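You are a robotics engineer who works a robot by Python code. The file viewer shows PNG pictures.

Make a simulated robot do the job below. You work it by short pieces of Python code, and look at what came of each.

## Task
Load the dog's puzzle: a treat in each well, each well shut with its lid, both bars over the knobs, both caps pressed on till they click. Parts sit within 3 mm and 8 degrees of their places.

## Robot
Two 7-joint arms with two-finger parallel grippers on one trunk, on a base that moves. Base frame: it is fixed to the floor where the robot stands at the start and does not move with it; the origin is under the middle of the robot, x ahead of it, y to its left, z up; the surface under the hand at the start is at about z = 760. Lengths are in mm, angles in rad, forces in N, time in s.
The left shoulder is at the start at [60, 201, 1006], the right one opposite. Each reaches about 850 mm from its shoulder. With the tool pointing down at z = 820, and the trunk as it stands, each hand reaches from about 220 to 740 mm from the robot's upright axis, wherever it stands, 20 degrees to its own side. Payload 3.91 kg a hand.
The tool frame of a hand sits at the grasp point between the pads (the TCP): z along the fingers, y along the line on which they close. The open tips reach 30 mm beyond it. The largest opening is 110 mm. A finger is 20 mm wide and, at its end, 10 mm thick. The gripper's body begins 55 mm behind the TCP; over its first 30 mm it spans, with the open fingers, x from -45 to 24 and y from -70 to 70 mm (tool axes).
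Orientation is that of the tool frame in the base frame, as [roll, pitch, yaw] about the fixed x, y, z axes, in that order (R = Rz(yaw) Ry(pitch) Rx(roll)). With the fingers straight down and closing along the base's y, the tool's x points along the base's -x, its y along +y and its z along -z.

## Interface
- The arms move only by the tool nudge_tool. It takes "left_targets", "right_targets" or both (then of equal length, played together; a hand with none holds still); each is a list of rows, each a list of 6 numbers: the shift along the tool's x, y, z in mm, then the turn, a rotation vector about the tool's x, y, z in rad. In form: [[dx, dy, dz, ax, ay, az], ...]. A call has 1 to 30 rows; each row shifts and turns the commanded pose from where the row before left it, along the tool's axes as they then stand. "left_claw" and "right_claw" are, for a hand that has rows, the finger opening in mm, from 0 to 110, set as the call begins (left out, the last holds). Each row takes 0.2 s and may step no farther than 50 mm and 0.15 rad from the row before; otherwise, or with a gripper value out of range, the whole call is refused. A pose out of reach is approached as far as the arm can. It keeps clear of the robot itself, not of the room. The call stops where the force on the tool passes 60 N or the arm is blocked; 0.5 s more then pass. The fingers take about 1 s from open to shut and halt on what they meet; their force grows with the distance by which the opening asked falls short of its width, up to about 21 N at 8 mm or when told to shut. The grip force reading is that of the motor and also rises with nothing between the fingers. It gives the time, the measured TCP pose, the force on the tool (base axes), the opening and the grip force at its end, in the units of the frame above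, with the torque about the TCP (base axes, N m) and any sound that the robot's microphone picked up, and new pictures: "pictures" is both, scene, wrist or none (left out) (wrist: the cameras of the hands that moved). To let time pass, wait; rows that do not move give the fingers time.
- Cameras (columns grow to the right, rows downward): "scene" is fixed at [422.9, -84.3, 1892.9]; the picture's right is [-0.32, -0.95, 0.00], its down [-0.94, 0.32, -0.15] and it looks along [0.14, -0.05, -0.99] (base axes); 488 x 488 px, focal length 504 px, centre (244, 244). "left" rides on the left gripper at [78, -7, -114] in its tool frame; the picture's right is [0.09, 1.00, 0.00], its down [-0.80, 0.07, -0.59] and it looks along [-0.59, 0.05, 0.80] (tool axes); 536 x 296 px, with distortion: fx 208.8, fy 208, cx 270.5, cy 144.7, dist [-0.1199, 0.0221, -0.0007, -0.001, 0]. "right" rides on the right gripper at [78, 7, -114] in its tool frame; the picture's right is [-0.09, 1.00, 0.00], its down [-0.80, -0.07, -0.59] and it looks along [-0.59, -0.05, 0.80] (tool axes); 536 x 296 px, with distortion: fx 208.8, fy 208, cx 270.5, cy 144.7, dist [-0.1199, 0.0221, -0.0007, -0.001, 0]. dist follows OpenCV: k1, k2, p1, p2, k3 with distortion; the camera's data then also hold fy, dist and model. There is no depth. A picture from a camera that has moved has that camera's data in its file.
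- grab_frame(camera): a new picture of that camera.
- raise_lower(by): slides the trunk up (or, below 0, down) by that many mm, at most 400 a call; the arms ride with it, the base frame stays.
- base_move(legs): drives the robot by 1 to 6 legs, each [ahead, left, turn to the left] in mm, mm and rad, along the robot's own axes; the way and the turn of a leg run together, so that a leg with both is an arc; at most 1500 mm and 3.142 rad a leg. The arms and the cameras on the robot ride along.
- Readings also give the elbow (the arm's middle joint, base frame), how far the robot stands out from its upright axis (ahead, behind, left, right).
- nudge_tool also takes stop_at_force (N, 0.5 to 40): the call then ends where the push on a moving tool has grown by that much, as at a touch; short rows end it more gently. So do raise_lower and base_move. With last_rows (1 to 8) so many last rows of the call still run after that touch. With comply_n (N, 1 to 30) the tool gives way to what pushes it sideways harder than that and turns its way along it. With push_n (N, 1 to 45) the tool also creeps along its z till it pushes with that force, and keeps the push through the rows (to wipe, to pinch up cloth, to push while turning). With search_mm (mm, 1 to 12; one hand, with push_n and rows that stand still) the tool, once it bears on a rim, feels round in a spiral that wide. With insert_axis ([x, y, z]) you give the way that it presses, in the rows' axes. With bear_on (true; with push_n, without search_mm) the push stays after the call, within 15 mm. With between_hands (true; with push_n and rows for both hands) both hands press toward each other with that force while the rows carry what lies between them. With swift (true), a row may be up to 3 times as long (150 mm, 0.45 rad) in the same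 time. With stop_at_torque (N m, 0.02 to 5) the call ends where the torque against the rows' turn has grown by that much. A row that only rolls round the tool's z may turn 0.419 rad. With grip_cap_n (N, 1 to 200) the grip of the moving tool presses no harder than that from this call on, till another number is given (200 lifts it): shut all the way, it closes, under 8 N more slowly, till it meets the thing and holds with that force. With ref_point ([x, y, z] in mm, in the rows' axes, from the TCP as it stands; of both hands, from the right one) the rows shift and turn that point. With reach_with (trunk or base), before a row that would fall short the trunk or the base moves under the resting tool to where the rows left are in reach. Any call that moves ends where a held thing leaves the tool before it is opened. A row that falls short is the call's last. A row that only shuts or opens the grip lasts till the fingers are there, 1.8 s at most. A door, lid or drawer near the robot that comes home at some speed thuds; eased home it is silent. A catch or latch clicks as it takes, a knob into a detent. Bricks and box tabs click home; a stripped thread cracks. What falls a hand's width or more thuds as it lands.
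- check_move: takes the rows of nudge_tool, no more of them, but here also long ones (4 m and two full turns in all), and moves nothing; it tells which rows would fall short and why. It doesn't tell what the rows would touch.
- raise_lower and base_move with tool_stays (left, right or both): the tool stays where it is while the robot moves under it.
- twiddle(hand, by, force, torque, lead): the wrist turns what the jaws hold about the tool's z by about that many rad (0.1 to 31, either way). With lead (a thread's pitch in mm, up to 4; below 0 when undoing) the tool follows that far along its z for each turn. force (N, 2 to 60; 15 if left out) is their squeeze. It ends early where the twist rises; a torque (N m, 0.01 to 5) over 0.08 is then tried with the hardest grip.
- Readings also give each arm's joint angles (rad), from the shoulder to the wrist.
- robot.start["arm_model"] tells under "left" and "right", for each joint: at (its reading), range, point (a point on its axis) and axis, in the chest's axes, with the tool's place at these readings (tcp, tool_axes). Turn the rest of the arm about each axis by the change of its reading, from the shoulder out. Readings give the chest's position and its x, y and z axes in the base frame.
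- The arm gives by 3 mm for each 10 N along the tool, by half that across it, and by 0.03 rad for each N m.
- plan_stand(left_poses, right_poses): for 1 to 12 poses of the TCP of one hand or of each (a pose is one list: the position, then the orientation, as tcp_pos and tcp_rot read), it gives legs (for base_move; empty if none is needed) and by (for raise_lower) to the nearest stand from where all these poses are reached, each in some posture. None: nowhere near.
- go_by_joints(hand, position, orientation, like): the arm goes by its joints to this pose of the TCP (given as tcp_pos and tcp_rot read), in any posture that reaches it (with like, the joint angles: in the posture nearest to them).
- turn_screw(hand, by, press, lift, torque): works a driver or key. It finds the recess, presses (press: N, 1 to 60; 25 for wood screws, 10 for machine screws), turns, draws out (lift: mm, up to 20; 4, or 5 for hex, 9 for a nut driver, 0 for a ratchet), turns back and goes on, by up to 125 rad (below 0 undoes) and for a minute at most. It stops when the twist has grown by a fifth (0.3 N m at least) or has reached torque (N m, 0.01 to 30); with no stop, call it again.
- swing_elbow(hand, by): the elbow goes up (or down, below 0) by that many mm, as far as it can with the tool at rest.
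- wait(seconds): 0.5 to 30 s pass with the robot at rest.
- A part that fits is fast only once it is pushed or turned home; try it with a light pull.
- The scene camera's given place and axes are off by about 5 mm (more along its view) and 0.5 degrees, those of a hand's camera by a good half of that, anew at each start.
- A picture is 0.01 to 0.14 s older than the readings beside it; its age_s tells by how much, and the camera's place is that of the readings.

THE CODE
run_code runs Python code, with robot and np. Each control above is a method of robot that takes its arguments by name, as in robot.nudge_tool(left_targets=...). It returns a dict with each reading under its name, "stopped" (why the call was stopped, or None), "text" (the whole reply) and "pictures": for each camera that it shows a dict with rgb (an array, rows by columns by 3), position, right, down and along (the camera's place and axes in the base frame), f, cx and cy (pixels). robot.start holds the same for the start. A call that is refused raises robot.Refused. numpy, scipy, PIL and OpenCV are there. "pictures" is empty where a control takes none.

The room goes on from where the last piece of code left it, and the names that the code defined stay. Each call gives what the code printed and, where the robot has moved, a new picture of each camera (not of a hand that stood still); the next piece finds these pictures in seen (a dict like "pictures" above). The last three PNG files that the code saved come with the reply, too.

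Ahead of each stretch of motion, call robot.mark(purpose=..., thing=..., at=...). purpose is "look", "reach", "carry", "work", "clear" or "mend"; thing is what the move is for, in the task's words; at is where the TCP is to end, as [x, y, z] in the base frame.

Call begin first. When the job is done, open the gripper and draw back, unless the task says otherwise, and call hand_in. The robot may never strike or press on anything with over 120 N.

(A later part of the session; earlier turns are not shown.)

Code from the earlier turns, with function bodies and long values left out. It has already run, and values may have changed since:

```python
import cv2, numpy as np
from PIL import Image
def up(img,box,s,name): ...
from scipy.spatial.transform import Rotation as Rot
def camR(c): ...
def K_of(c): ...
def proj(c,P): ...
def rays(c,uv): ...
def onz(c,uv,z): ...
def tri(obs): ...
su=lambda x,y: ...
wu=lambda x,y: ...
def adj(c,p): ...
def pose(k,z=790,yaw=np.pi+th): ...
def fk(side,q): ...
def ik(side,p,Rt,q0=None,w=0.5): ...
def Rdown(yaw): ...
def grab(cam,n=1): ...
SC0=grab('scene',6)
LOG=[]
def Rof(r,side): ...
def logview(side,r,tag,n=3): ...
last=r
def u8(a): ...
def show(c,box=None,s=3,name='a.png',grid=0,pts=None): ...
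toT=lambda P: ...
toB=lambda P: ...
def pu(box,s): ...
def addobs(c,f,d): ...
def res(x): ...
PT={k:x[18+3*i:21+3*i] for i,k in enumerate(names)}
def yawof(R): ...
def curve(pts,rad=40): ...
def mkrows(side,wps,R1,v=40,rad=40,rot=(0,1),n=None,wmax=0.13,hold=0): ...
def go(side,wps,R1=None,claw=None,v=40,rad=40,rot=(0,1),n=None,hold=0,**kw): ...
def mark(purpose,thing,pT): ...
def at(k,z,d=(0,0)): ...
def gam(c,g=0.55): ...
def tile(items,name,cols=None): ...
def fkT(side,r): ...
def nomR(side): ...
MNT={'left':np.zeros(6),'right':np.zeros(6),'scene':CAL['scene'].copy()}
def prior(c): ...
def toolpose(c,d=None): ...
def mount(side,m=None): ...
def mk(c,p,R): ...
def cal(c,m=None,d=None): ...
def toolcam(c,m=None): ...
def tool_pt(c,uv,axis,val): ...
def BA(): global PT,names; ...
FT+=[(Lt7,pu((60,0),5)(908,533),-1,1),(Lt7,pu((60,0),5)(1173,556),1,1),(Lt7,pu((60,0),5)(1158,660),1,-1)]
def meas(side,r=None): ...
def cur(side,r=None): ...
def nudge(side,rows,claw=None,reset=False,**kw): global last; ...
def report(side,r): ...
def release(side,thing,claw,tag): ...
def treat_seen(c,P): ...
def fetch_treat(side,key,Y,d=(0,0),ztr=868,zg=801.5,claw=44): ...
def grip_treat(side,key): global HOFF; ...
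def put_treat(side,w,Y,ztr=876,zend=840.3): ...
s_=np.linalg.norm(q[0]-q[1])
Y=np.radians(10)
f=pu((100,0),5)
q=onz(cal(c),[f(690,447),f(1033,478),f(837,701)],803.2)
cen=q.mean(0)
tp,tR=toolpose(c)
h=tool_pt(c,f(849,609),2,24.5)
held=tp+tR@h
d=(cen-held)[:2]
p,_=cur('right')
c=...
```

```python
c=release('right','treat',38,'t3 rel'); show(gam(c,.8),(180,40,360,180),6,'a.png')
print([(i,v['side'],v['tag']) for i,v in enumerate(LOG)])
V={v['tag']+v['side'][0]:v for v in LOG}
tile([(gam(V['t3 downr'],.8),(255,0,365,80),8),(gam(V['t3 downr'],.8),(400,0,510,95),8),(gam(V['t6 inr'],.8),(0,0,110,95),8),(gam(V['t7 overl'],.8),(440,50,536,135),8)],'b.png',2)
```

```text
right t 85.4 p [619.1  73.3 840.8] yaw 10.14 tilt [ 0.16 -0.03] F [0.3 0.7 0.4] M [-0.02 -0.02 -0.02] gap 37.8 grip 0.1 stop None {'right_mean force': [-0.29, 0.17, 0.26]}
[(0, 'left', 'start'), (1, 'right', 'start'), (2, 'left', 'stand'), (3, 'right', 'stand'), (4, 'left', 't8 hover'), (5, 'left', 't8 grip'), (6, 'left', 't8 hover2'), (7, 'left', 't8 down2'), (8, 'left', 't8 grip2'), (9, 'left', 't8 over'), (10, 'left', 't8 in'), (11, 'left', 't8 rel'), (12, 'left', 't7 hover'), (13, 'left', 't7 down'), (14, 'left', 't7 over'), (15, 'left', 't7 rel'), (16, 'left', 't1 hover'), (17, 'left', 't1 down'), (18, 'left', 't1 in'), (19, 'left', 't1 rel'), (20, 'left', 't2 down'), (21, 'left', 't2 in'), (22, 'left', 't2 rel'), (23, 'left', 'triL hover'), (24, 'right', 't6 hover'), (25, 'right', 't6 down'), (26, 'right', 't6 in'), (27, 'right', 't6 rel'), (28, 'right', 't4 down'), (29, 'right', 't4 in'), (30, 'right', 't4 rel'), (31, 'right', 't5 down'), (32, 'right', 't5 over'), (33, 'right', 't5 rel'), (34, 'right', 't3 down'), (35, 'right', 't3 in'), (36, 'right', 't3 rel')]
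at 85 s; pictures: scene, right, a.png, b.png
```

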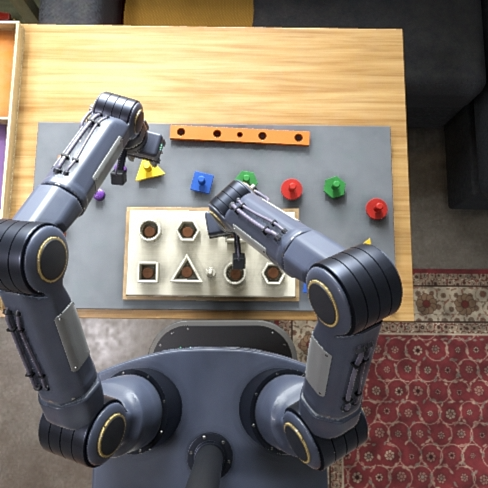

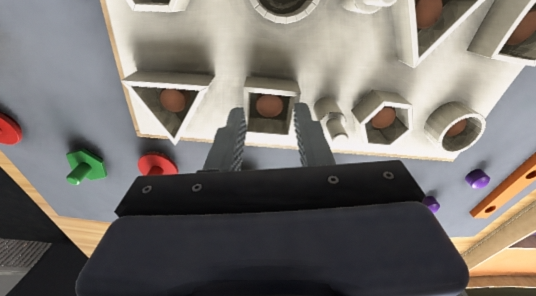

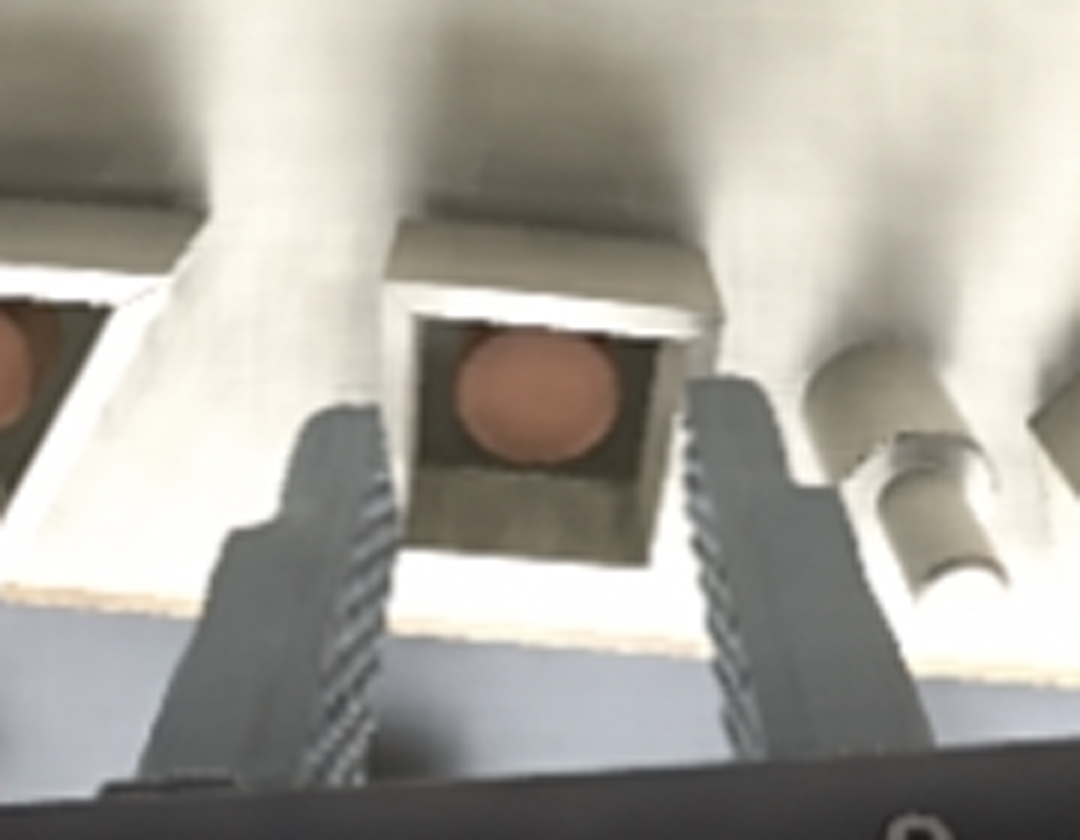

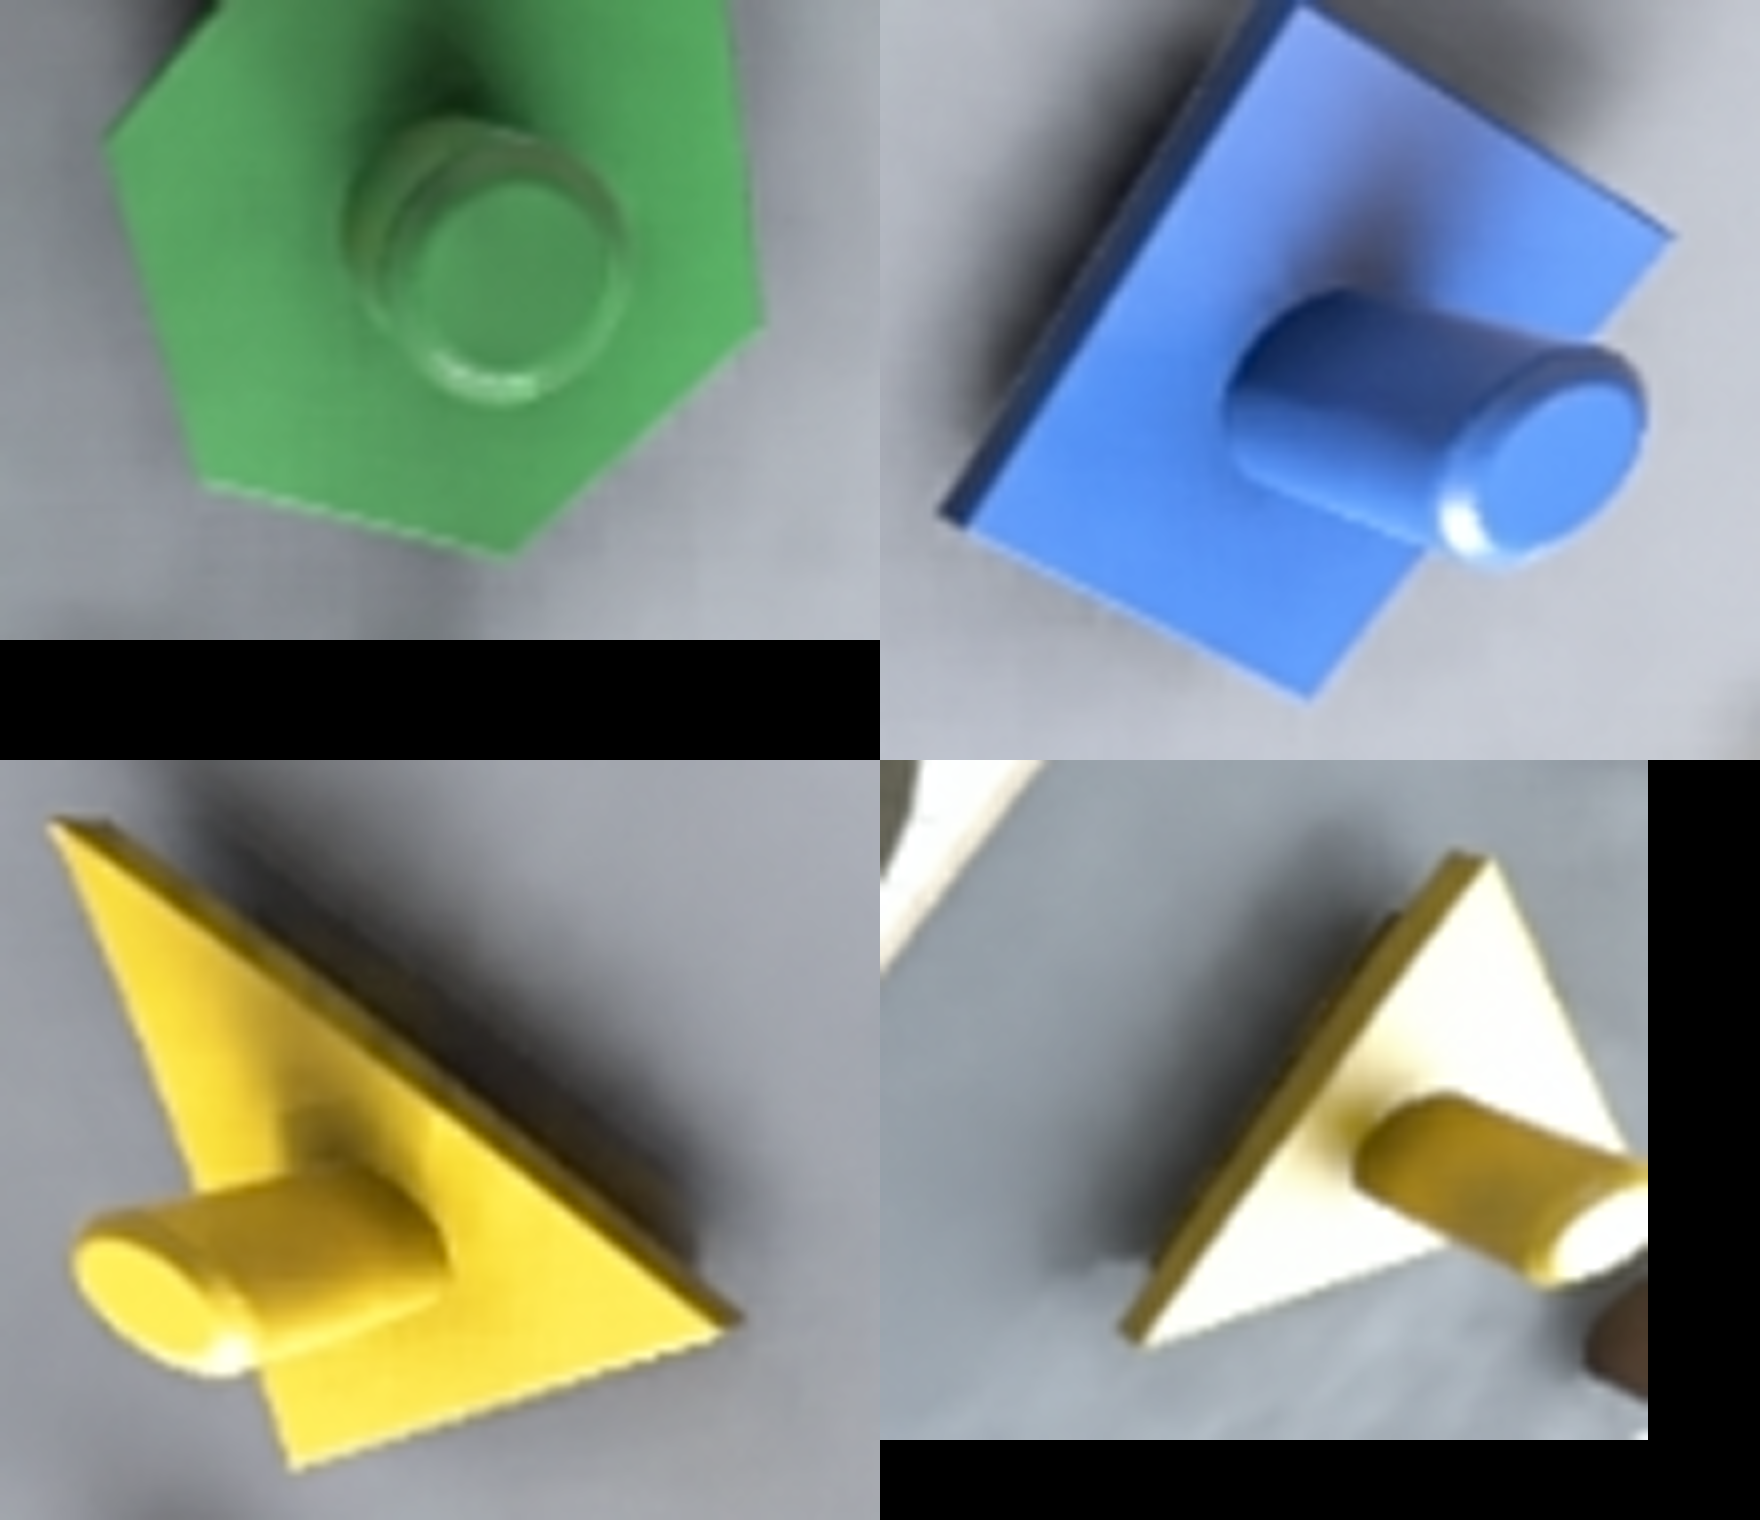

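```python
src=r'''
import numpy as np, cv2
from scipy.ndimage import map_coordinates, gaussian_filter
from scipy.spatial import cKDTree
NS={'tri':3,'sq':4,'hex':6,'cir':0}; V0={'tri':0,'sq':np.pi/4,'hex':np.pi/6,'cir':0}
WELLS={'wCirF':('cir',1,2),'wHexF':('hex',1,1),'wSqF':('sq',1,-1),'wTriF':('tri',1,-2),'wSqN':('sq',-1,2),'wTriN':('tri',-1,1),'wCirN':('cir',-1,-1),'wHexN':('hex',-1,-2)}
LIDS={'triL':'tri','triR':'tri','sqF':'sq','sqN':'sq','hexA':'hex','hexB':'hex','cirA':'cir','cirB':'cir'}
def Rz(a): c,s=np.cos(a),np.sin(a); return np.array([[c,-s,0],[s,c,0],[0,0,1.]])
def rod(w): return cv2.Rodrigues(np.asarray(w,float))[0]
MS={'tri':20,'sq':14,'hex':9}
def loop(shape,ap,z,c=(0,0),m=48):
    n=NS[shape]
    if n==0:
        a=np.arange(m)*2*np.pi/m
        return np.c_[c[0]+ap*np.cos(a),c[1]+ap*np.sin(a),np.full(m,z)],np.c_[-np.sin(a),np.cos(a),np.zeros(m)]
    a=V0[shape]+np.arange(n+1)*2*np.pi/n; v=ap/np.cos(np.pi/n)*np.c_[np.cos(a),np.sin(a)]
    return segs(v+c,z,MS[shape])
def segs(v,z,m,e=0.1):
    P=[];T=[]
    for i in range(len(v)-1):
        mm=m[i] if hasattr(m,'__len__') else m; ee=min(e,1.5/mm+0.0)
        t=np.linspace(ee,1-ee,mm)[:,None]; d=v[i+1]-v[i]
        P.append(np.c_[v[i]+t*d,np.full(mm,z)]); T.append(np.tile(np.r_[d/np.linalg.norm(d),0],(mm,1)))
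    return np.vstack(P),np.vstack(T)
def rect(ha,hl,z,ma,ml): return segs(np.array([[ha,-hl],[ha,hl],[-ha,hl],[-ha,-hl],[ha,-hl]]),z,[ml,ma,ml,ma])
def prism(shape,ap,z0,z1,c=(0,0)):
    n=NS[shape] or 16; a=V0[shape]+(np.arange(n)+.5)*2*np.pi/n; N=np.c_[np.cos(a),np.sin(a),np.zeros(n)]
    return np.vstack([N,[0,0,1],[0,0,-1]]),np.r_[ap+N[:,:2]@np.array(c,float),z1,-z0]
def box(x0,x1,y0,y1,z0,z1): return np.array([[1,0,0],[-1,0,0],[0,1,0],[0,-1,0],[0,0,1],[0,0,-1.]]),np.array([x1,-x0,y1,-y0,z1,-z0],float)
def wellc(G,w):
    s,r,k=WELLS[w]; return np.array([r*G['row'],np.sign(k)*(G['l1'] if abs(k)==1 else G['l2'])])
def sil(r,z0,z1,cam,c=(0,0),m=8):
    d=cam[:2]-np.array(c); D=np.linalg.norm(d); a0=np.arctan2(d[1],d[0]); b=np.arccos(min(r/D,1)) if D>r else 0
    z=np.linspace(z0,z1,m); P=[np.c_[np.full(m,c[0]+r*np.cos(a0+s*b)),np.full(m,c[1]+r*np.sin(a0+s*b)),z] for s in(1,-1)]
    return np.vstack(P),np.tile([0,0,1.],(2*m,1))
def local(G,name,cam):
    """curves [(kind,P,T)] and solids, in the thing's own axes; cam = camera in those axes"""
    C=[];So=[]
    if name=='board':   # origin: middle, at rim height
        for w,(s,_,_) in WELLS.items():
            c=wellc(G,w); ai=G['ai_'+s]
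            C+=[('in_'+w,*loop(s,ai,0,c)),('out_'+w,*loop(s,ai+G['wall'],0,c)),('base_'+w,*loop(s,ai+G['wall'],-G['wh'],c))]
            So.append(prism(s,ai+G['wall'],-G['wh'],0,c))
        C.append(('wood',*rect(G['wa'],G['wl'],-G['wz'],50,100)))
        C.append(('_woodb',*rect(G['wa'],G['wl'],-G['wz']-6,100,200)))
        C.append(('white',*rect(G['pa'],G['pl'],-G['wh'],50,100)))
        C.append(('_whiteb',*rect(G['pa'],G['pl'],-G['wz'],100,200)))
        So.append(box(-G['pa'],G['pa'],-G['pl'],G['pl'],-40,-G['wh'])); So.append(box(-G['wa'],G['wa'],-G['wl'],G['wl'],-45,-G['wz']))
        for r in (1,-1):
            c=(r*G['row'],0)
            C+=[('psh',*loop('cir',G['ps_r'],G['ps_z'],c,28)),('pshs',*sil(G['ps_r'],-G['wh']+2,G['ps_z']-2,cam,c)),('pins',*sil(G['pp_r'],G['ps_z']+2,G['pp_z']-4,cam,c)),('pint',*loop('cir',G['pp_t'],G['pp_z'],c,20))]
            So+=[prism('cir',G['ps_r'],-G['wh'],G['ps_z'],c),prism('cir',G['pp_r'],G['ps_z'],G['pp_z']-1.5,c)]
    elif name in LIDS:  # origin: middle of the flange's top
        s=LIDS[name]; af=G['af_'+s]
        C+=[('ft',*loop(s,af,0)),('fb',*loop(s,af,-G['ft'])),('ks',*sil(G['kr'],2,G['kh']-4,cam)),('kb',*loop('cir',G['kr'],0,m=24)),('kt',*loop('cir',G['kt'],G['kh'],m=20)),('_kc',*loop('cir',G['kr'],G['kh']-2,m=30))]
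        So+=[prism(s,af,-G['ft'],0),prism('cir',G['kr'],0,G['kh']-2)]
    elif name[:3]=='bar':  # origin: middle of the top; long along y
        C+=[('bt',*rect(G['bw'],G['bl'],0,10,110)),('bb',*rect(G['bw'],G['bl'],-G['bh'],10,110)),('hc',*loop('cir',G['hc'],0,m=20))]
        for y in (-G['l2'],-G['l1'],G['l1'],G['l2']): C.append(('h',*loop('cir',G['hr'],0,(0,y),28)))
        So.append(box(-G['bw'],G['bw'],-G['bl'],G['bl'],-G['bh'],0))
    elif name[:3]=='cap':  # origin: middle of the underside
        C+=[('cs',*sil(G['cr'],1.5,G['ch']-2,cam)),('cb',*loop('cir',G['cr'],0,m=32)),('ct',*loop('cir',G['cr'],G['ch'],m=32))]
        So.append(prism('cir',G['cr'],0,G['ch']))
    return C,So
def hidden(C,P,solid,grow):
    N,d=solid; d=d+np.where(np.abs(N[:,2])>.9,-0.15 if grow<0 else -0.1,grow)
    num=d-N@C; den=(P-C)@N.T
    with np.errstate(divide='ignore',invalid='ignore'): t=num/den
    lo=np.max(np.where(den<0,t,-np.inf),1); hi=np.min(np.where(den>0,t,np.inf),1)
    return np.maximum(lo,0)<np.minimum(hi,1)
BODY={'left':[(98,207),(127,163),(180,165),(188,166),(350,175),(406,180),(424,222),(480,296),(48,296)],'right':[(108,210),(133,172),(190,169),(350,158),(403,156),(429,195),(472,262),(472,296),(72,296),(74,262)]}
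def fingers(gap):
    g=gap/2; o=[]
    for s in(1,-1):
        for (y1,z0,z1,x) in ((10,-60,30.5,10),(17,-60,10,11),(23,-60,-12,13),(30,-70,-36,15)):
            a,b=sorted((s*(g-0.3),s*(g+y1))); o.append(box(-x,x,a,b,z0,z1))
    return o
def find_edges(c,uv,n,rng):
    if 'sm' not in c: c['sm']=gaussian_filter(np.asarray(c['rgb'],np.float32),(0.5,0.5,0))
    st=0.25; s=np.arange(-rng-2,rng+2.001,st); t=np.c_[-n[:,1],n[:,0]]; pr=0
    for o in(-.8,0,.8):
        q=uv[:,None,:]+s[None,:,None]*n[:,None,:]+o*t[:,None,:]
        pr=pr+np.stack([map_coordinates(c['sm'][...,k],[q[...,1],q[...,0]],order=1,mode='nearest') for k in range(3)],-1)/3
    g=np.linalg.norm(pr[:,4:]-pr[:,:-4],axis=2); sg=s[2:-2]
    pk=(g[:,1:-1]>=g[:,:-2])&(g[:,1:-1]>g[:,2:]); sc=np.where(pk&(np.abs(sg[1:-1])<=rng),g[:,1:-1]*np.exp(-.5*(sg[1:-1]/(rng*.9))**2),0)
    i=np.argmax(sc,1)+1; I=np.arange(len(uv)); ok=sc.max(1)>0
    w=np.stack([g[I,np.clip(i+k,0,len(sg)-1)] for k in range(-4,5)],1); w=np.maximum(w-0.55*g[I,i][:,None],0)
    off=sg[i]+st*(w@np.arange(-4,5))/np.maximum(w.sum(1),1e-6)
    a=pr[I,np.clip(i+2-6,0,len(s)-1)].mean(1); b=pr[I,np.clip(i+2+6,0,len(s)-1)].mean(1)
    sat=np.clip((np.maximum(a,b)-232)/15,0,1)*np.sign(a-b)*np.clip(np.abs(a-b)/25,0,1)
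    return off,g[I,i]*ok,np.c_[(a-b)/(a+b+10),sat]
'''
open('mdl.py','w').write(src); exec(src)
G=dict(row=45.8,l1=51.7,l2=134.8,ai_sq=17.7,ai_cir=19.6,ai_hex=18.3,ai_tri=15.7,wall=4.2,wh=24,wa=104,wl=193,wz=33.5,pa=95,pl=184,
 ps_r=11.5,ps_z=4,pp_r=7,pp_t=5.3,pp_z=30,af_sq=21.9,af_cir=23.8,af_hex=22.5,af_tri=19.9,ft=4,kr=8.5,kt=6.5,kh=26,bw=16,bl=160.5,bh=12,hc=7.5,hr=9.8,cr=13.5,ch=15,
 zrim=803.1,zlid=775.0,zbar=775.4,zcap=763.3)
# x, y, yaw of each thing as it lies
POSE={'board':[574.8,125.3,np.radians(-0.35)],'barF':[*PT['bF2'][:2],np.radians(-3.0)],'barL':[*PT['bL2'][:2],np.radians(90-2.7)],'cap1':[*PT['cap1'][:2],0],'cap2':[*PT['cap2'][:2],0]}
cs=cal(SC0)
corner={'triL':(541,170),'triR':(1441,511),'sqF':(741,243),'sqN':(1183,650),'hexA':(931,241),'hexB':(1309,262)}
for k in LIDS:
    ps=0.
    if k in corner:
        d=onz(cs,su(*corner[k]),775)[0]-PT[k]; per=2*np.pi/NS[LIDS[k]]; ps=(np.arctan2(d[1],d[0])-V0[LIDS[k]]+per/2)%per-per/2
    POSE[k]=[*PT[k][:2],ps]
POSE={k:np.array(v,float) for k,v in POSE.items()}
print({k:np.round([v[0],v[1],np.degrees(v[2])],1).tolist() for k,v in POSE.items()})
def zof(G,k): return G['zrim'] if k=='board' else G['zlid'] if k in LIDS else G['zbar'] if k[:3]=='bar' else G['zcap']
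def frames(G,POSE): return {k:(np.array([v[0],v[1],zof(G,k)]),Rz(v[2])) for k,v in POSE.items()}
def samples(c,G,FR,cc=None,tool=None,rng=3,minsep=2.6,measure=True):
    cc=cc or cal(c); C=cc['position']; items=[];sol=[]
    for k,(p,R) in FR.items():
        cu,so=local(G,k,R.T@(C-p)); sol+=[(k,(N@R.T,d+N@R.T@p)) for N,d in so]
        for j,(kind,P,T) in enumerate(cu): items.append((k,j,kind,P@R.T+p,T@R.T))
    P=np.vstack([i[3] for i in items]);T=np.vstack([i[4] for i in items])
    own=np.concatenate([[i[0]]*len(i[3]) for i in items]); kind=np.concatenate([[i[2]]*len(i[3]) for i in items]); cid=np.concatenate([[n]*len(i[3]) for n,i in enumerate(items)])
    idx=np.concatenate([np.arange((own==k).sum()) for k in FR])
    q=(P-C)@camR(cc); ok=(q[:,2]>30)&(np.abs(q[:,0])<1.9*q[:,2])&(np.abs(q[:,1])<1.1*q[:,2])
    uv=proj(cc,P); H,W=c['rgb'].shape[:2]; ok&=(uv[:,0]>4)&(uv[:,0]<W-5)&(uv[:,1]>4)&(uv[:,1]<H-5)
    for k,s in sol:
        ii=np.where(ok)[0]; o=own[ii]==k
        ok[ii[o]]&=~hidden(C,P[ii[o]],s,-0.25); ok[ii[~o]]&=~hidden(C,P[ii[~o]],s,1.5)
    if 'side' in c:
        tp,tR=tool or toolpose(c); sols=fingers(c['gap'])
        if c['tag'][0]=='t' and c['tag'][1].isdigit() and c['gap']<26: sols.append(prism('cir',14,20,40))
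        for s in sols:
            ii=np.where(ok)[0]; ok[ii]&=~hidden(tR.T@(C-tp),(P[ii]-tp)@tR,s,1.0)
        m=np.zeros((H,W),np.uint8); cv2.fillPoly(m,[np.array(BODY[c['side']],np.int32)],1)
        ii=np.where(ok)[0]; ok[ii]&=m[uv[ii,1].round().astype(int),uv[ii,0].round().astype(int)]==0
    elif 'mask' in c:
        ii=np.where(ok)[0]; ok[ii]&=c['mask'][uv[ii,1].round().astype(int),uv[ii,0].round().astype(int)]==0
    ii=np.where(ok)[0]; allvis=uv[ii]
    if len(ii)==0: return None
    t=proj(cc,P[ii]+0.2*T[ii])-uv[ii]; tl=np.linalg.norm(t,axis=1); t/=tl[:,None]; n=np.c_[-t[:,1],t[:,0]]
    keep=np.array([k[0]!='_' for k in kind[ii]])
    tree=cKDTree(uv[ii]); 
    for a,b in tree.query_pairs(minsep+1.2):
        if cid[ii[a]]!=cid[ii[b]]:
            d=uv[ii[b]]-uv[ii[a]]
            if 0.35<abs(d@n[a])<minsep and abs(d@t[a])<2.2: keep[a]=False
            if 0.35<abs(d@n[b])<minsep and abs(d@t[b])<2.2: keep[b]=False
    ii,n,tl=ii[keep],n[keep],tl[keep]
    if len(ii)==0: return None
    off,g,bias=find_edges(c,uv[ii],n,rng); good=g>7
    ii,n,off,g,bias,tl=ii[good],n[good],off[good],g[good],bias[good],tl[good]
    w=np.clip(g/40,0.25,1)*np.clip(tl*5*2.5/2,0.3,1)**.5
    return dict(own=own[ii],idx=idx[ii],kind=kind[ii],n=n,q=uv[ii]+off[:,None]*n,w=w,bias=bias,uv=uv[ii],off=off,allvis=allvis,C=C,P=P[ii])
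def overlay(c,s,box,sc,name):
    img=u8(gam(c,.9)['rgb']); x0,y0,x1,y1=box; im=cv2.resize(img[y0:y1,x0:x1],None,fx=sc,fy=sc,interpolation=cv2.INTER_CUBIC)
    for pts,col in ((s['allvis'],(255,0,255)),(s['q'],(0,255,0))):
        for u,v in pts: cv2.circle(im,(int(((u-x0+.5)*sc-.5)*16),int(((v-y0+.5)*sc-.5)*16)),16,col,-1,cv2.LINE_AA,4)
    Image.fromarray(im).save(name)
for t_,nm in (('t2 rell','a.png'),('t3 relr','b.png')):
    c=V[t_]; s=samples(c,G,frames(G,POSE)); print(len(s['q'])); overlay(c,s,(0,0,536,230),3,nm)
```

```text
{'board': [574.8, 125.3, -0.4], 'barF': [849.4, 63.7, -3.0], 'barL': [638.2, 468.0, 87.3], 'cap1': [768.0, 334.7, 0.0], 'cap2': [709.0, 381.9, 0.0], 'triL': [766.7, 270.0, 12.6], 'triR': [572.8, -209.7, -26.1], 'sqF': [737.0, 148.2, -13.3], 'sqN': [507.9, -100.6, -6.6], 'hexA': [739.8, 49.1, -13.1], 'hexB': [726.6, -150.8, 14.4], 'cirA': [720.9, -53.9, 0.0], 'cirB': [676.2, -243.6, 0.0]}
1103
972
at 85 s; pictures: a.png, b.png
```

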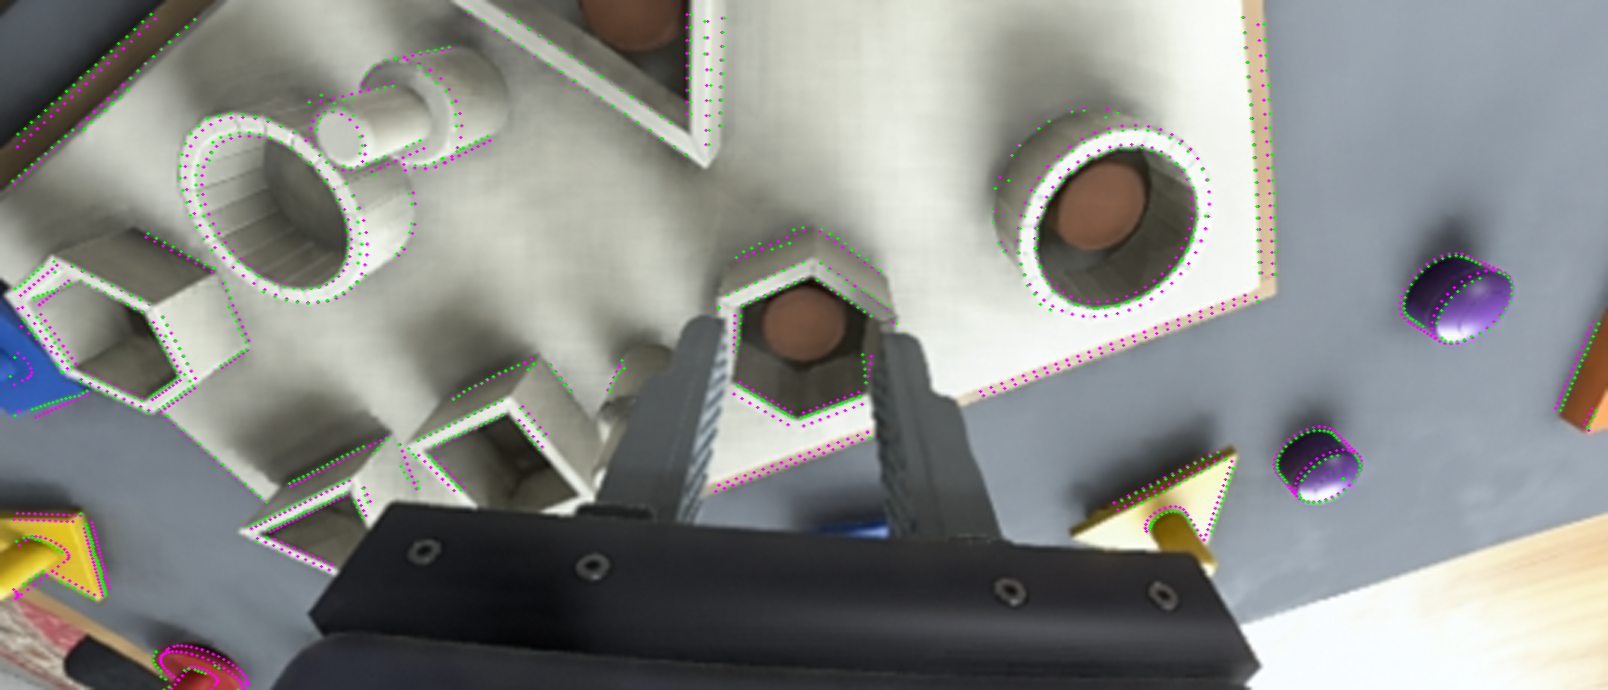

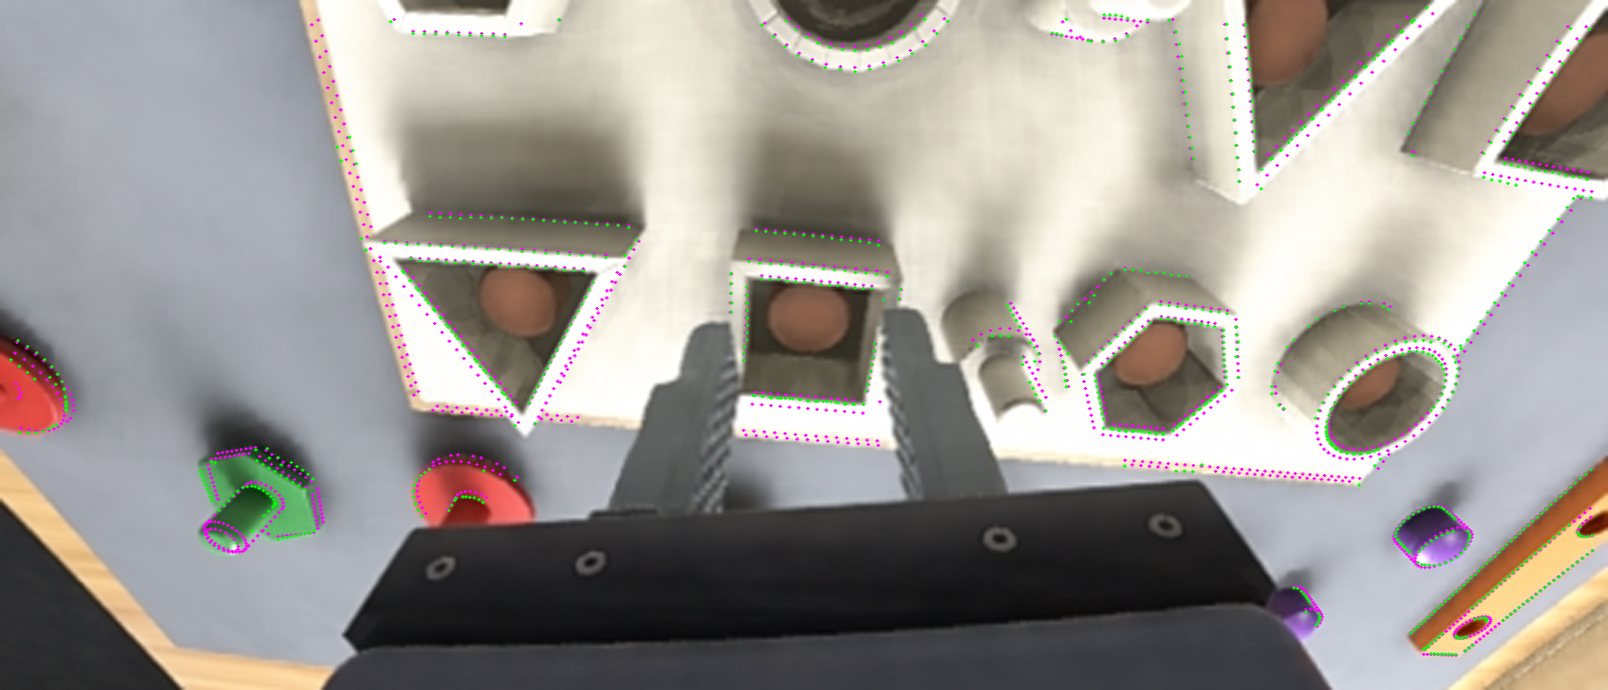

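```python
import time
REL={'board':['row','l1','l2','ai_sq','ai_cir','ai_hex','ai_tri','wall','wh','wa','wl','wz','pa','pl','ps_r','ps_z','pp_r','pp_t','pp_z','zrim'],'bar':['bw','bl','bh','hc','hr','l1','l2','zbar'],'cap':['cr','ch','zcap']}
def rel(k): return ['af_'+LIDS[k],'ft','kr','kt','kh','zlid'] if k in LIDS else REL['board'] if k=='board' else REL[k[:3]]
BIAS={'left':np.zeros(2),'right':np.zeros(2),'scene':np.zeros(2)}
def wpts(G,k,p,R,C,idx):
    cu,_=local(G,k,R.T@(C-p)); return np.vstack([x[1] for x in cu])[idx]@R.T+p
def projJ(cc,P,n):
    u=proj(cc,P); return u,np.stack([((proj(cc,P+e*.01)-u)*n).sum(1)/.01 for e in np.eye(3)],1)
def globalfit(views,iters=(3,2.5,2,1.5,1.5),things=None,verbose=True):
    gk=list(G); pk=list(POSE); sides=['left','right','scene']
    og={k:i for i,k in enumerate(gk)}; o1=len(gk); op={k:o1+3*i for i,k in enumerate(pk)}; o2=o1+3*len(pk)
    om={s:o2+8*i for i,s in enumerate(sides)}; o3=o2+24; NP=o3+6*len(views)
    for rng in iters:
        H=np.zeros((NP,NP)); b=np.zeros(NP); tot=[];FR0=frames(G,POSE)
        for j,c in enumerate(views):
            FR={k:v for k,v in FR0.items() if k in c.get('things',FR0)}
            side=c.get('side','scene'); cc=cal(c); s=samples(c,G,FR,cc,rng=rng if side!='scene' else 1.5)
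            if side!='scene':
                w=1/np.array([.7,.7,.7,.0016,.0016,.0016]); i=o3+6*j+np.arange(6); H[i,i]+=w*w; b[i]+=w*w*c['d']
            else: i=o3+6*j+np.arange(6); H[i,i]+=1e9
            if s is None or len(s['q'])<10: continue
            P,n=s['P'],s['n']; u,JP=projJ(cc,P,n); r=((u-s['q'])*n).sum(1)+s['bias']@BIAS[side]; J=np.zeros((len(r),NP))
            for k in FR:
                m=s['own']==k
                if not m.any(): continue
                p,R=FR[k]; idx=s['idx'][m]
                for g in rel(k):
                    if g[0]=='z': J[m,og[g]]+=JP[m,2]; continue
                    G2=dict(G); G2[g]+=.01; J[m,og[g]]+=((wpts(G2,k,p,R,s['C'],idx)-P[m])/.01*JP[m]).sum(1)
                J[m,op[k]]=JP[m,0];J[m,op[k]+1]=JP[m,1]; J[m,op[k]+2]=(np.cross([0,0,1.],P[m]-p)*JP[m]).sum(1)
            for a in range(6):
                e=np.zeros(6); e[a]=.01 if a<3 else 1e-4
                J[:,om[side]+a]=((proj(cal(c,m=MNT[side]+e),P)-u)*n).sum(1)/e[a]
                if side!='scene': J[:,o3+6*j+a]=((proj(cal(c,d=c['d']+e),P)-u)*n).sum(1)/e[a]
            J[:,om[side]+6:om[side]+8]=s['bias']
            cs_=max(0.35,rng/5); W=(s['w']/0.9)**2/(1+(r/cs_)**2)
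            H+=J.T@(J*W[:,None]); b+=J.T@(W*r); tot.append(np.abs(r)); c['mad']=np.median(np.abs(r)); c['ns']=len(r)
        for side in sides:
            w=1/np.array([4,4,8,.007,.007,.007] if side=='scene' else [2.5,2.5,2.5,.004,.004,.004]); i=om[side]+np.arange(6); H[i,i]+=w*w; b[i]+=w*w*MNT[side]
        for c,uv,sy,sx in FT:
            side=c['side']; X=[sx*9.4,sy*c['gap']/2,30.]; u=proj(toolcam(c),X)[0]; Jm=np.zeros((2,6))
            for a in range(6):
                e=np.zeros(6); e[a]=.01 if a<3 else 1e-4; Jm[:,a]=(proj(toolcam(c,MNT[side]+e),X)[0]-u)/e[a]
            i=om[side]+np.arange(6); H[np.ix_(i,i)]+=Jm.T@Jm/.6**2; b[i]+=Jm.T@(u-uv)/.6**2
        dg=np.full(NP,.05); dg[[op[k]+2 for k in pk]]=100
        for k in pk:
            if k[:3] in('cir','cap'): dg[op[k]+2]=1e12
        dx=-np.linalg.solve(H+np.diag(dg),b)
        for k in gk: G[k]+=dx[og[k]]
        for k in pk: POSE[k]=POSE[k]+dx[op[k]:op[k]+3]
        for side in sides: MNT[side]=MNT[side]+dx[om[side]:om[side]+6]; BIAS[side]=BIAS[side]+dx[om[side]+6:om[side]+8]
        for j,c in enumerate(views):
            if 'side' in c: c['d']=c['d']+dx[o3+6*j:o3+6*j+6]
        print(rng,'median |r|',np.round(np.median(np.concatenate(tot)),3),sum(map(len,tot)))
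    if verbose:
        print({k:round(float(v),2) for k,v in G.items()}); print({k:np.round([v[0],v[1],np.degrees(v[2])],2).tolist() for k,v in POSE.items()})
        print({k:np.round(v,4).tolist() for k,v in MNT.items()},{k:np.round(v,2).tolist() for k,v in BIAS.items()})
for c in LOG: prior(c)
t0=time.time(); VS=[c for c in LOG if c['tag'] not in('t8 grip2','t8 in')]
globalfit(VS+[SC0],(3,2.5,2)); print(time.time()-t0)
```

```text
3 median |r| 0.663 25445
2.5 median |r| 0.225 25356
2 median |r| 0.156 25779
{'row': 45.97, 'l1': 52.03, 'l2': 135.06, 'ai_sq': 17.98, 'ai_cir': 20.04, 'ai_hex': 18.97, 'ai_tri': 16.03, 'wall': 3.94, 'wh': 25.54, 'wa': 103.8, 'wl': 193.66, 'wz': 33.06, 'pa': 94.33, 'pl': 184.19, 'ps_r': 10.92, 'ps_z': 4.62, 'pp_r': 5.98, 'pp_t': 4.98, 'pp_z': 28.3, 'af_sq': 21.88, 'af_cir': 23.88, 'af_hex': 22.75, 'af_tri': 20.04, 'ft': 4.8, 'kr': 7.9, 'kt': 6.15, 'kh': 25.02, 'bw': 15.92, 'bl': 159.98, 'bh': 11.74, 'hc': 7.13, 'hr': 9.71, 'cr': 12.57, 'ch': 15.68, 'zrim': 803.93, 'zlid': 776.86, 'zbar': 776.69, 'zcap': 764.73}
{'board': [574.78, 125.58, -0.61], 'barF': [848.43, 63.34, -2.87], 'barL': [637.81, 468.19, 87.52], 'cap1': [766.99, 334.47, -0.0], 'cap2': [707.43, 381.38, -0.0], 'triL': [767.01, 270.68, 13.8], 'triR': [571.68, -210.05, -24.13], 'sqF': [736.15, 148.86, -13.39], 'sqN': [506.3, -100.36, -10.85], 'hexA': [738.24, 49.15, -8.66], 'hexB': [725.08, -151.42, 19.13], 'cirA': [720.16, -53.93, 0.0], 'cirB': [674.94, -244.39, -0.0]}
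{'left': [2.801, 2.7551, 2.7006, 0.0011, -0.0043, -0.0021], 'right': [0.8789, -0.0143, -0.6167, -0.0013, 0.0001, -0.0043], 'scene': [-1.6146, -0.8319, -9.8858, -0.0057, 0.0025, -0.01]} {'left': [0.24, 0.02], 'right': [0.26, 0.06], 'scene': [0.79, 0.02]}
54.21713900566101
at 85 s; pictures: none, as the robot has not moved
```

```python
globalfit(VS+[SC0],(1.8,1.5,1.5))
for c in VS:
    p,R=toolpose(c); print(c['side'][0],'%-10s'%c['tag'],c.get('ns'),round(c.get('mad',0),2),'vs tcp',np.round(p-c['pa'],1),np.round(1e3*Rot.from_matrix(R@c['Ra'].T).as_rotvec(),1),'vs cam',np.round(p-c['pb'],1),np.round(1e3*Rot.from_matrix(R@c['Rb'].T).as_rotvec(),1))
for t_,nm in (('t2 rell','a.png'),('t7 overl','b.png')):
    c=V[t_]; s=samples(c,G,frames(G,POSE),rng=1.5); overlay(c,s,(180,0,536,230),5,nm)
```

```text
1.8 median |r| 0.141 25853
1.5 median |r| 0.136 25798
1.5 median |r| 0.134 25815
{'row': 45.98, 'l1': 52.02, 'l2': 135.04, 'ai_sq': 17.99, 'ai_cir': 20.05, 'ai_hex': 18.99, 'ai_tri': 16.04, 'wall': 3.94, 'wh': 25.57, 'wa': 103.74, 'wl': 193.65, 'wz': 33.07, 'pa': 94.17, 'pl': 184.12, 'ps_r': 10.91, 'ps_z': 4.64, 'pp_r': 5.94, 'pp_t': 4.85, 'pp_z': 28.19, 'af_sq': 21.87, 'af_cir': 23.87, 'af_hex': 22.77, 'af_tri': 20.03, 'ft': 4.76, 'kr': 7.89, 'kt': 5.93, 'kh': 26.01, 'bw': 15.91, 'bl': 159.96, 'bh': 11.76, 'hc': 7.15, 'hr': 9.73, 'cr': 12.57, 'ch': 15.69, 'zrim': 803.96, 'zlid': 776.92, 'zbar': 776.78, 'zcap': 764.79}
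{'board': [574.76, 125.6, -0.62], 'barF': [848.4, 63.33, -2.87], 'barL': [637.78, 468.18, 87.53], 'cap1': [766.97, 334.48, -0.0], 'cap2': [707.41, 381.38, -0.0], 'triL': [766.98, 270.67, 13.81], 'triR': [571.55, -209.96, -24.16], 'sqF': [736.12, 148.83, -13.39], 'sqN': [506.23, -100.27, -10.9], 'hexA': [738.2, 49.09, -8.0], 'hexB': [724.99, -151.34, 19.06], 'cirA': [720.2, -53.95, 0.0], 'cirB': [674.86, -244.47, -0.0]}
{'left': [2.8118, 2.7185, 2.6733, 0.0009, -0.0043, -0.0021], 'right': [0.9147, -0.0151, -0.5671, -0.0015, -0.0002, -0.0043], 'scene': [-1.551, -1.0156, -9.8331, -0.0055, 0.0025, -0.01]} {'left': [0.26, 0.02], 'right': [0.27, 0.06], 'scene': [0.82, 0.06]}
l start      494 0.26 vs tcp [-0.3 -0.1  0.2] [ 0.6 -0.2 -0.6] vs cam [-0.1  0.1  0.1] [-0.   0.8 -2.2]
r start      214 0.17 vs tcp [-0.3  0.5 -0.5] [-1.1 -0.3  0.5] vs cam [ 0.7 -0.4 -0.3] [-0.6  0.7 -0.7]
l stand      1144 0.13 vs tcp [ 0.4 -0.8  0. ] [-2.5 -1.  -0.7] vs cam [-0.5  0.1  0.3] [ 1.4 -0.4 -1.6]
r stand      809 0.14 vs tcp [-1.  -0.2 -0.6] [-0.7  1.1 -0.7] vs cam [0.2 0.3 0.4] [ 0.3  0.5 -0.5]
l t8 hover   710 0.12 vs tcp [ 0.9  0.  -1.1] [ 2.7  0.1 -0.9] vs cam [ 0.2 -0.9 -0.6] [-1.2  0.4  1.5]
l t8 grip    569 0.14 vs tcp [ 0.  -0.9 -0.7] [-0.2  0.5 -0.9] vs cam [-0.4 -0.7  0.8] [ 0.7  0.1 -0.7]
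l t8 hover2  605 0.13 vs tcp [1.3 0.9 1. ] [0.9 0.8 0.3] vs cam [ 0.4 -0.  -0.7] [ 0.4 -0.5 -0.3]
l t8 down2   667 0.13 vs tcp [ 0.9  0.2 -0. ] [ 0.6 -0.8  2.4] vs cam [-0.2  1.4 -0.3] [0.5 0.4 0.8]
l t8 over    777 0.11 vs tcp [ 0.3  0.8 -0.3] [-0.6  0.1  1.2] vs cam [ 0.5 -1.1  0.1] [ 0.2  0.7 -0.3]
l t8 rel     646 0.13 vs tcp [-0.   0.2  0.2] [ 0.9 -0.8  0.3] vs cam [ 0.1 -1.1 -0.1] [0.5 1.1 0.6]
l t7 hover   371 0.14 vs tcp [ 0.3  1.  -0.7] [-0.7 -0.2 -0.6] vs cam [-0.1 -0.   0.3] [ 1.5 -0.5 -0.5]
l t7 down    303 0.11 vs tcp [0.3 1.  0.9] [-0.4 -0.3  0.2] vs cam [ 0.5 -1.   1.8] [-0.4  0.1  1.1]
l t7 over    729 0.11 vs tcp [ 0.3  0.7 -0.7] [-1.9  0.   0.4] vs cam [-0.8 -0.6  0.1] [ 1.1 -0.  -0.6]
l t7 rel     696 0.11 vs tcp [0.5 1.1 0.6] [-1.4 -0.  -0.7] vs cam [-0.7 -0.8 -0.4] [-0.3  0.6 -0.2]
l t1 hover   533 0.1 vs tcp [-1.   0.5  1.1] [-0.3  1.6 -0.2] vs cam [-2.   1.2  0.2] [1.2 0.8 1.6]
l t1 down    429 0.09 vs tcp [ 0.1 -0.8 -0.7] [-0.3 -0.3 -0.8] vs cam [-0.9 -0.5  0.9] [-0.3  0.4 -0.1]
l t1 in      1159 0.12 vs tcp [-0.7 -0.1 -0.9] [-1.7  1.9 -0. ] vs cam [-0.6  0.5  0.5] [-0.  -1.1  0.2]
l t1 rel     1165 0.12 vs tcp [ 1.1 -0.2 -0.9] [ 0.3 -0.4  1.3] vs cam [-0.5 -0.2 -0. ] [ 1.1 -0.2 -1.8]
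l t2 down    473 0.09 vs tcp [-0.9  0.5  2.3] [-0.8  0.5  1.9] vs cam [-0.1  0.1  1.4] [-1.2  1.2 -1.7]
l t2 in      1132 0.15 vs tcp [ 0.8  1.  -0.1] [ 1.1 -2.4  0.4] vs cam [-0.3 -0.7 -0.7] [-0.1 -0.5  0.9]
l t2 rel     1152 0.14 vs tcp [ 0.8  0.7 -0.6] [-1.1 -2.7  0.2] vs cam [-0.4 -0.9 -1.1] [-0.   0.   0.8]
l triL hover 712 0.13 vs tcp [0.5 0.3 0. ] [-1.9  0.1  1.2] vs cam [-0.6 -0.3 -0.2] [-0.2  0.5 -1.5]
r t6 hover   300 0.21 vs tcp [0.6 0.  0.4] [-0.2 -0.8 -1.8] vs cam [ 2.9 -0.  -0.2] [-0.4  0.9 -0.9]
r t6 down    221 0.26 vs tcp [-0.2 -0.6 -1.1] [-0.7 -1.5  0.1] vs cam [ 0.2 -0.2 -1.2] [-1.5  1.5  0.4]
r t6 in      764 0.13 vs tcp [-0.6 -0.4 -0.2] [ 0.6 -1.1  0.1] vs cam [ 0.9  0.4 -0.4] [1.1 0.7 1. ]
r t6 rel     779 0.13 vs tcp [-0.6 -0.4 -0. ] [ 0.3 -1.   0.1] vs cam [ 0.9  0.4 -0.2] [1.7 0.  1. ]
r t4 down    410 0.19 vs tcp [-0.4 -0.9 -0.6] [-2.1 -0.6 -0.8] vs cam [-0.2 -0.5 -0.3] [0.2 1.  1.4]
r t4 in      786 0.13 vs tcp [ 0.2 -0.6  1.5] [-1.4  0.1 -1.1] vs cam [ 0.4 -0.3  0.3] [0.8 0.2 1.1]
r t4 rel     798 0.14 vs tcp [-0.9 -1.  -0.6] [ 1.  -0.   0.8] vs cam [0.4 0.6 0.1] [-0.1  1.1  0.1]
r t5 down    159 0.09 vs tcp [-1.  -0.6  0.2] [-0.   0.1  0.7] vs cam [ 1.6  1.1 -0. ] [ 0.6  0.  -1.1]
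r t5 over    1007 0.15 vs tcp [-1.3  1.1 -1.7] [ 0.6 -0.8  0.1] vs cam [-0.1  0.3  0.2] [ 0.9 -0.2  1.1]
r t5 rel     932 0.15 vs tcp [ 0.3 -1.1  0.8] [0.2 0.  0.6] vs cam [0.2 0.2 0.5] [-2.1 -0.9  0.5]
r t3 down    487 0.16 vs tcp [-0.6  0.2  0.5] [-0.7  0.9 -0.3] vs cam [0.2 0.6 0.4] [ 1.1  0.2 -1.1]
r t3 in      1065 0.13 vs tcp [-0.6 -0.5  1.4] [ 1.2 -0.6 -0.7] vs cam [ 0.9 -0.5  0.7] [-0.8 -1.5  1.5]
r t3 rel     1064 0.13 vs tcp [-1.1 -0.2  0. ] [ 0.2  0.  -0.8] vs cam [ 1.   1.4 -0.7] [1.3 0.5 0. ]
at 85 s; pictures: a.png, b.png
```

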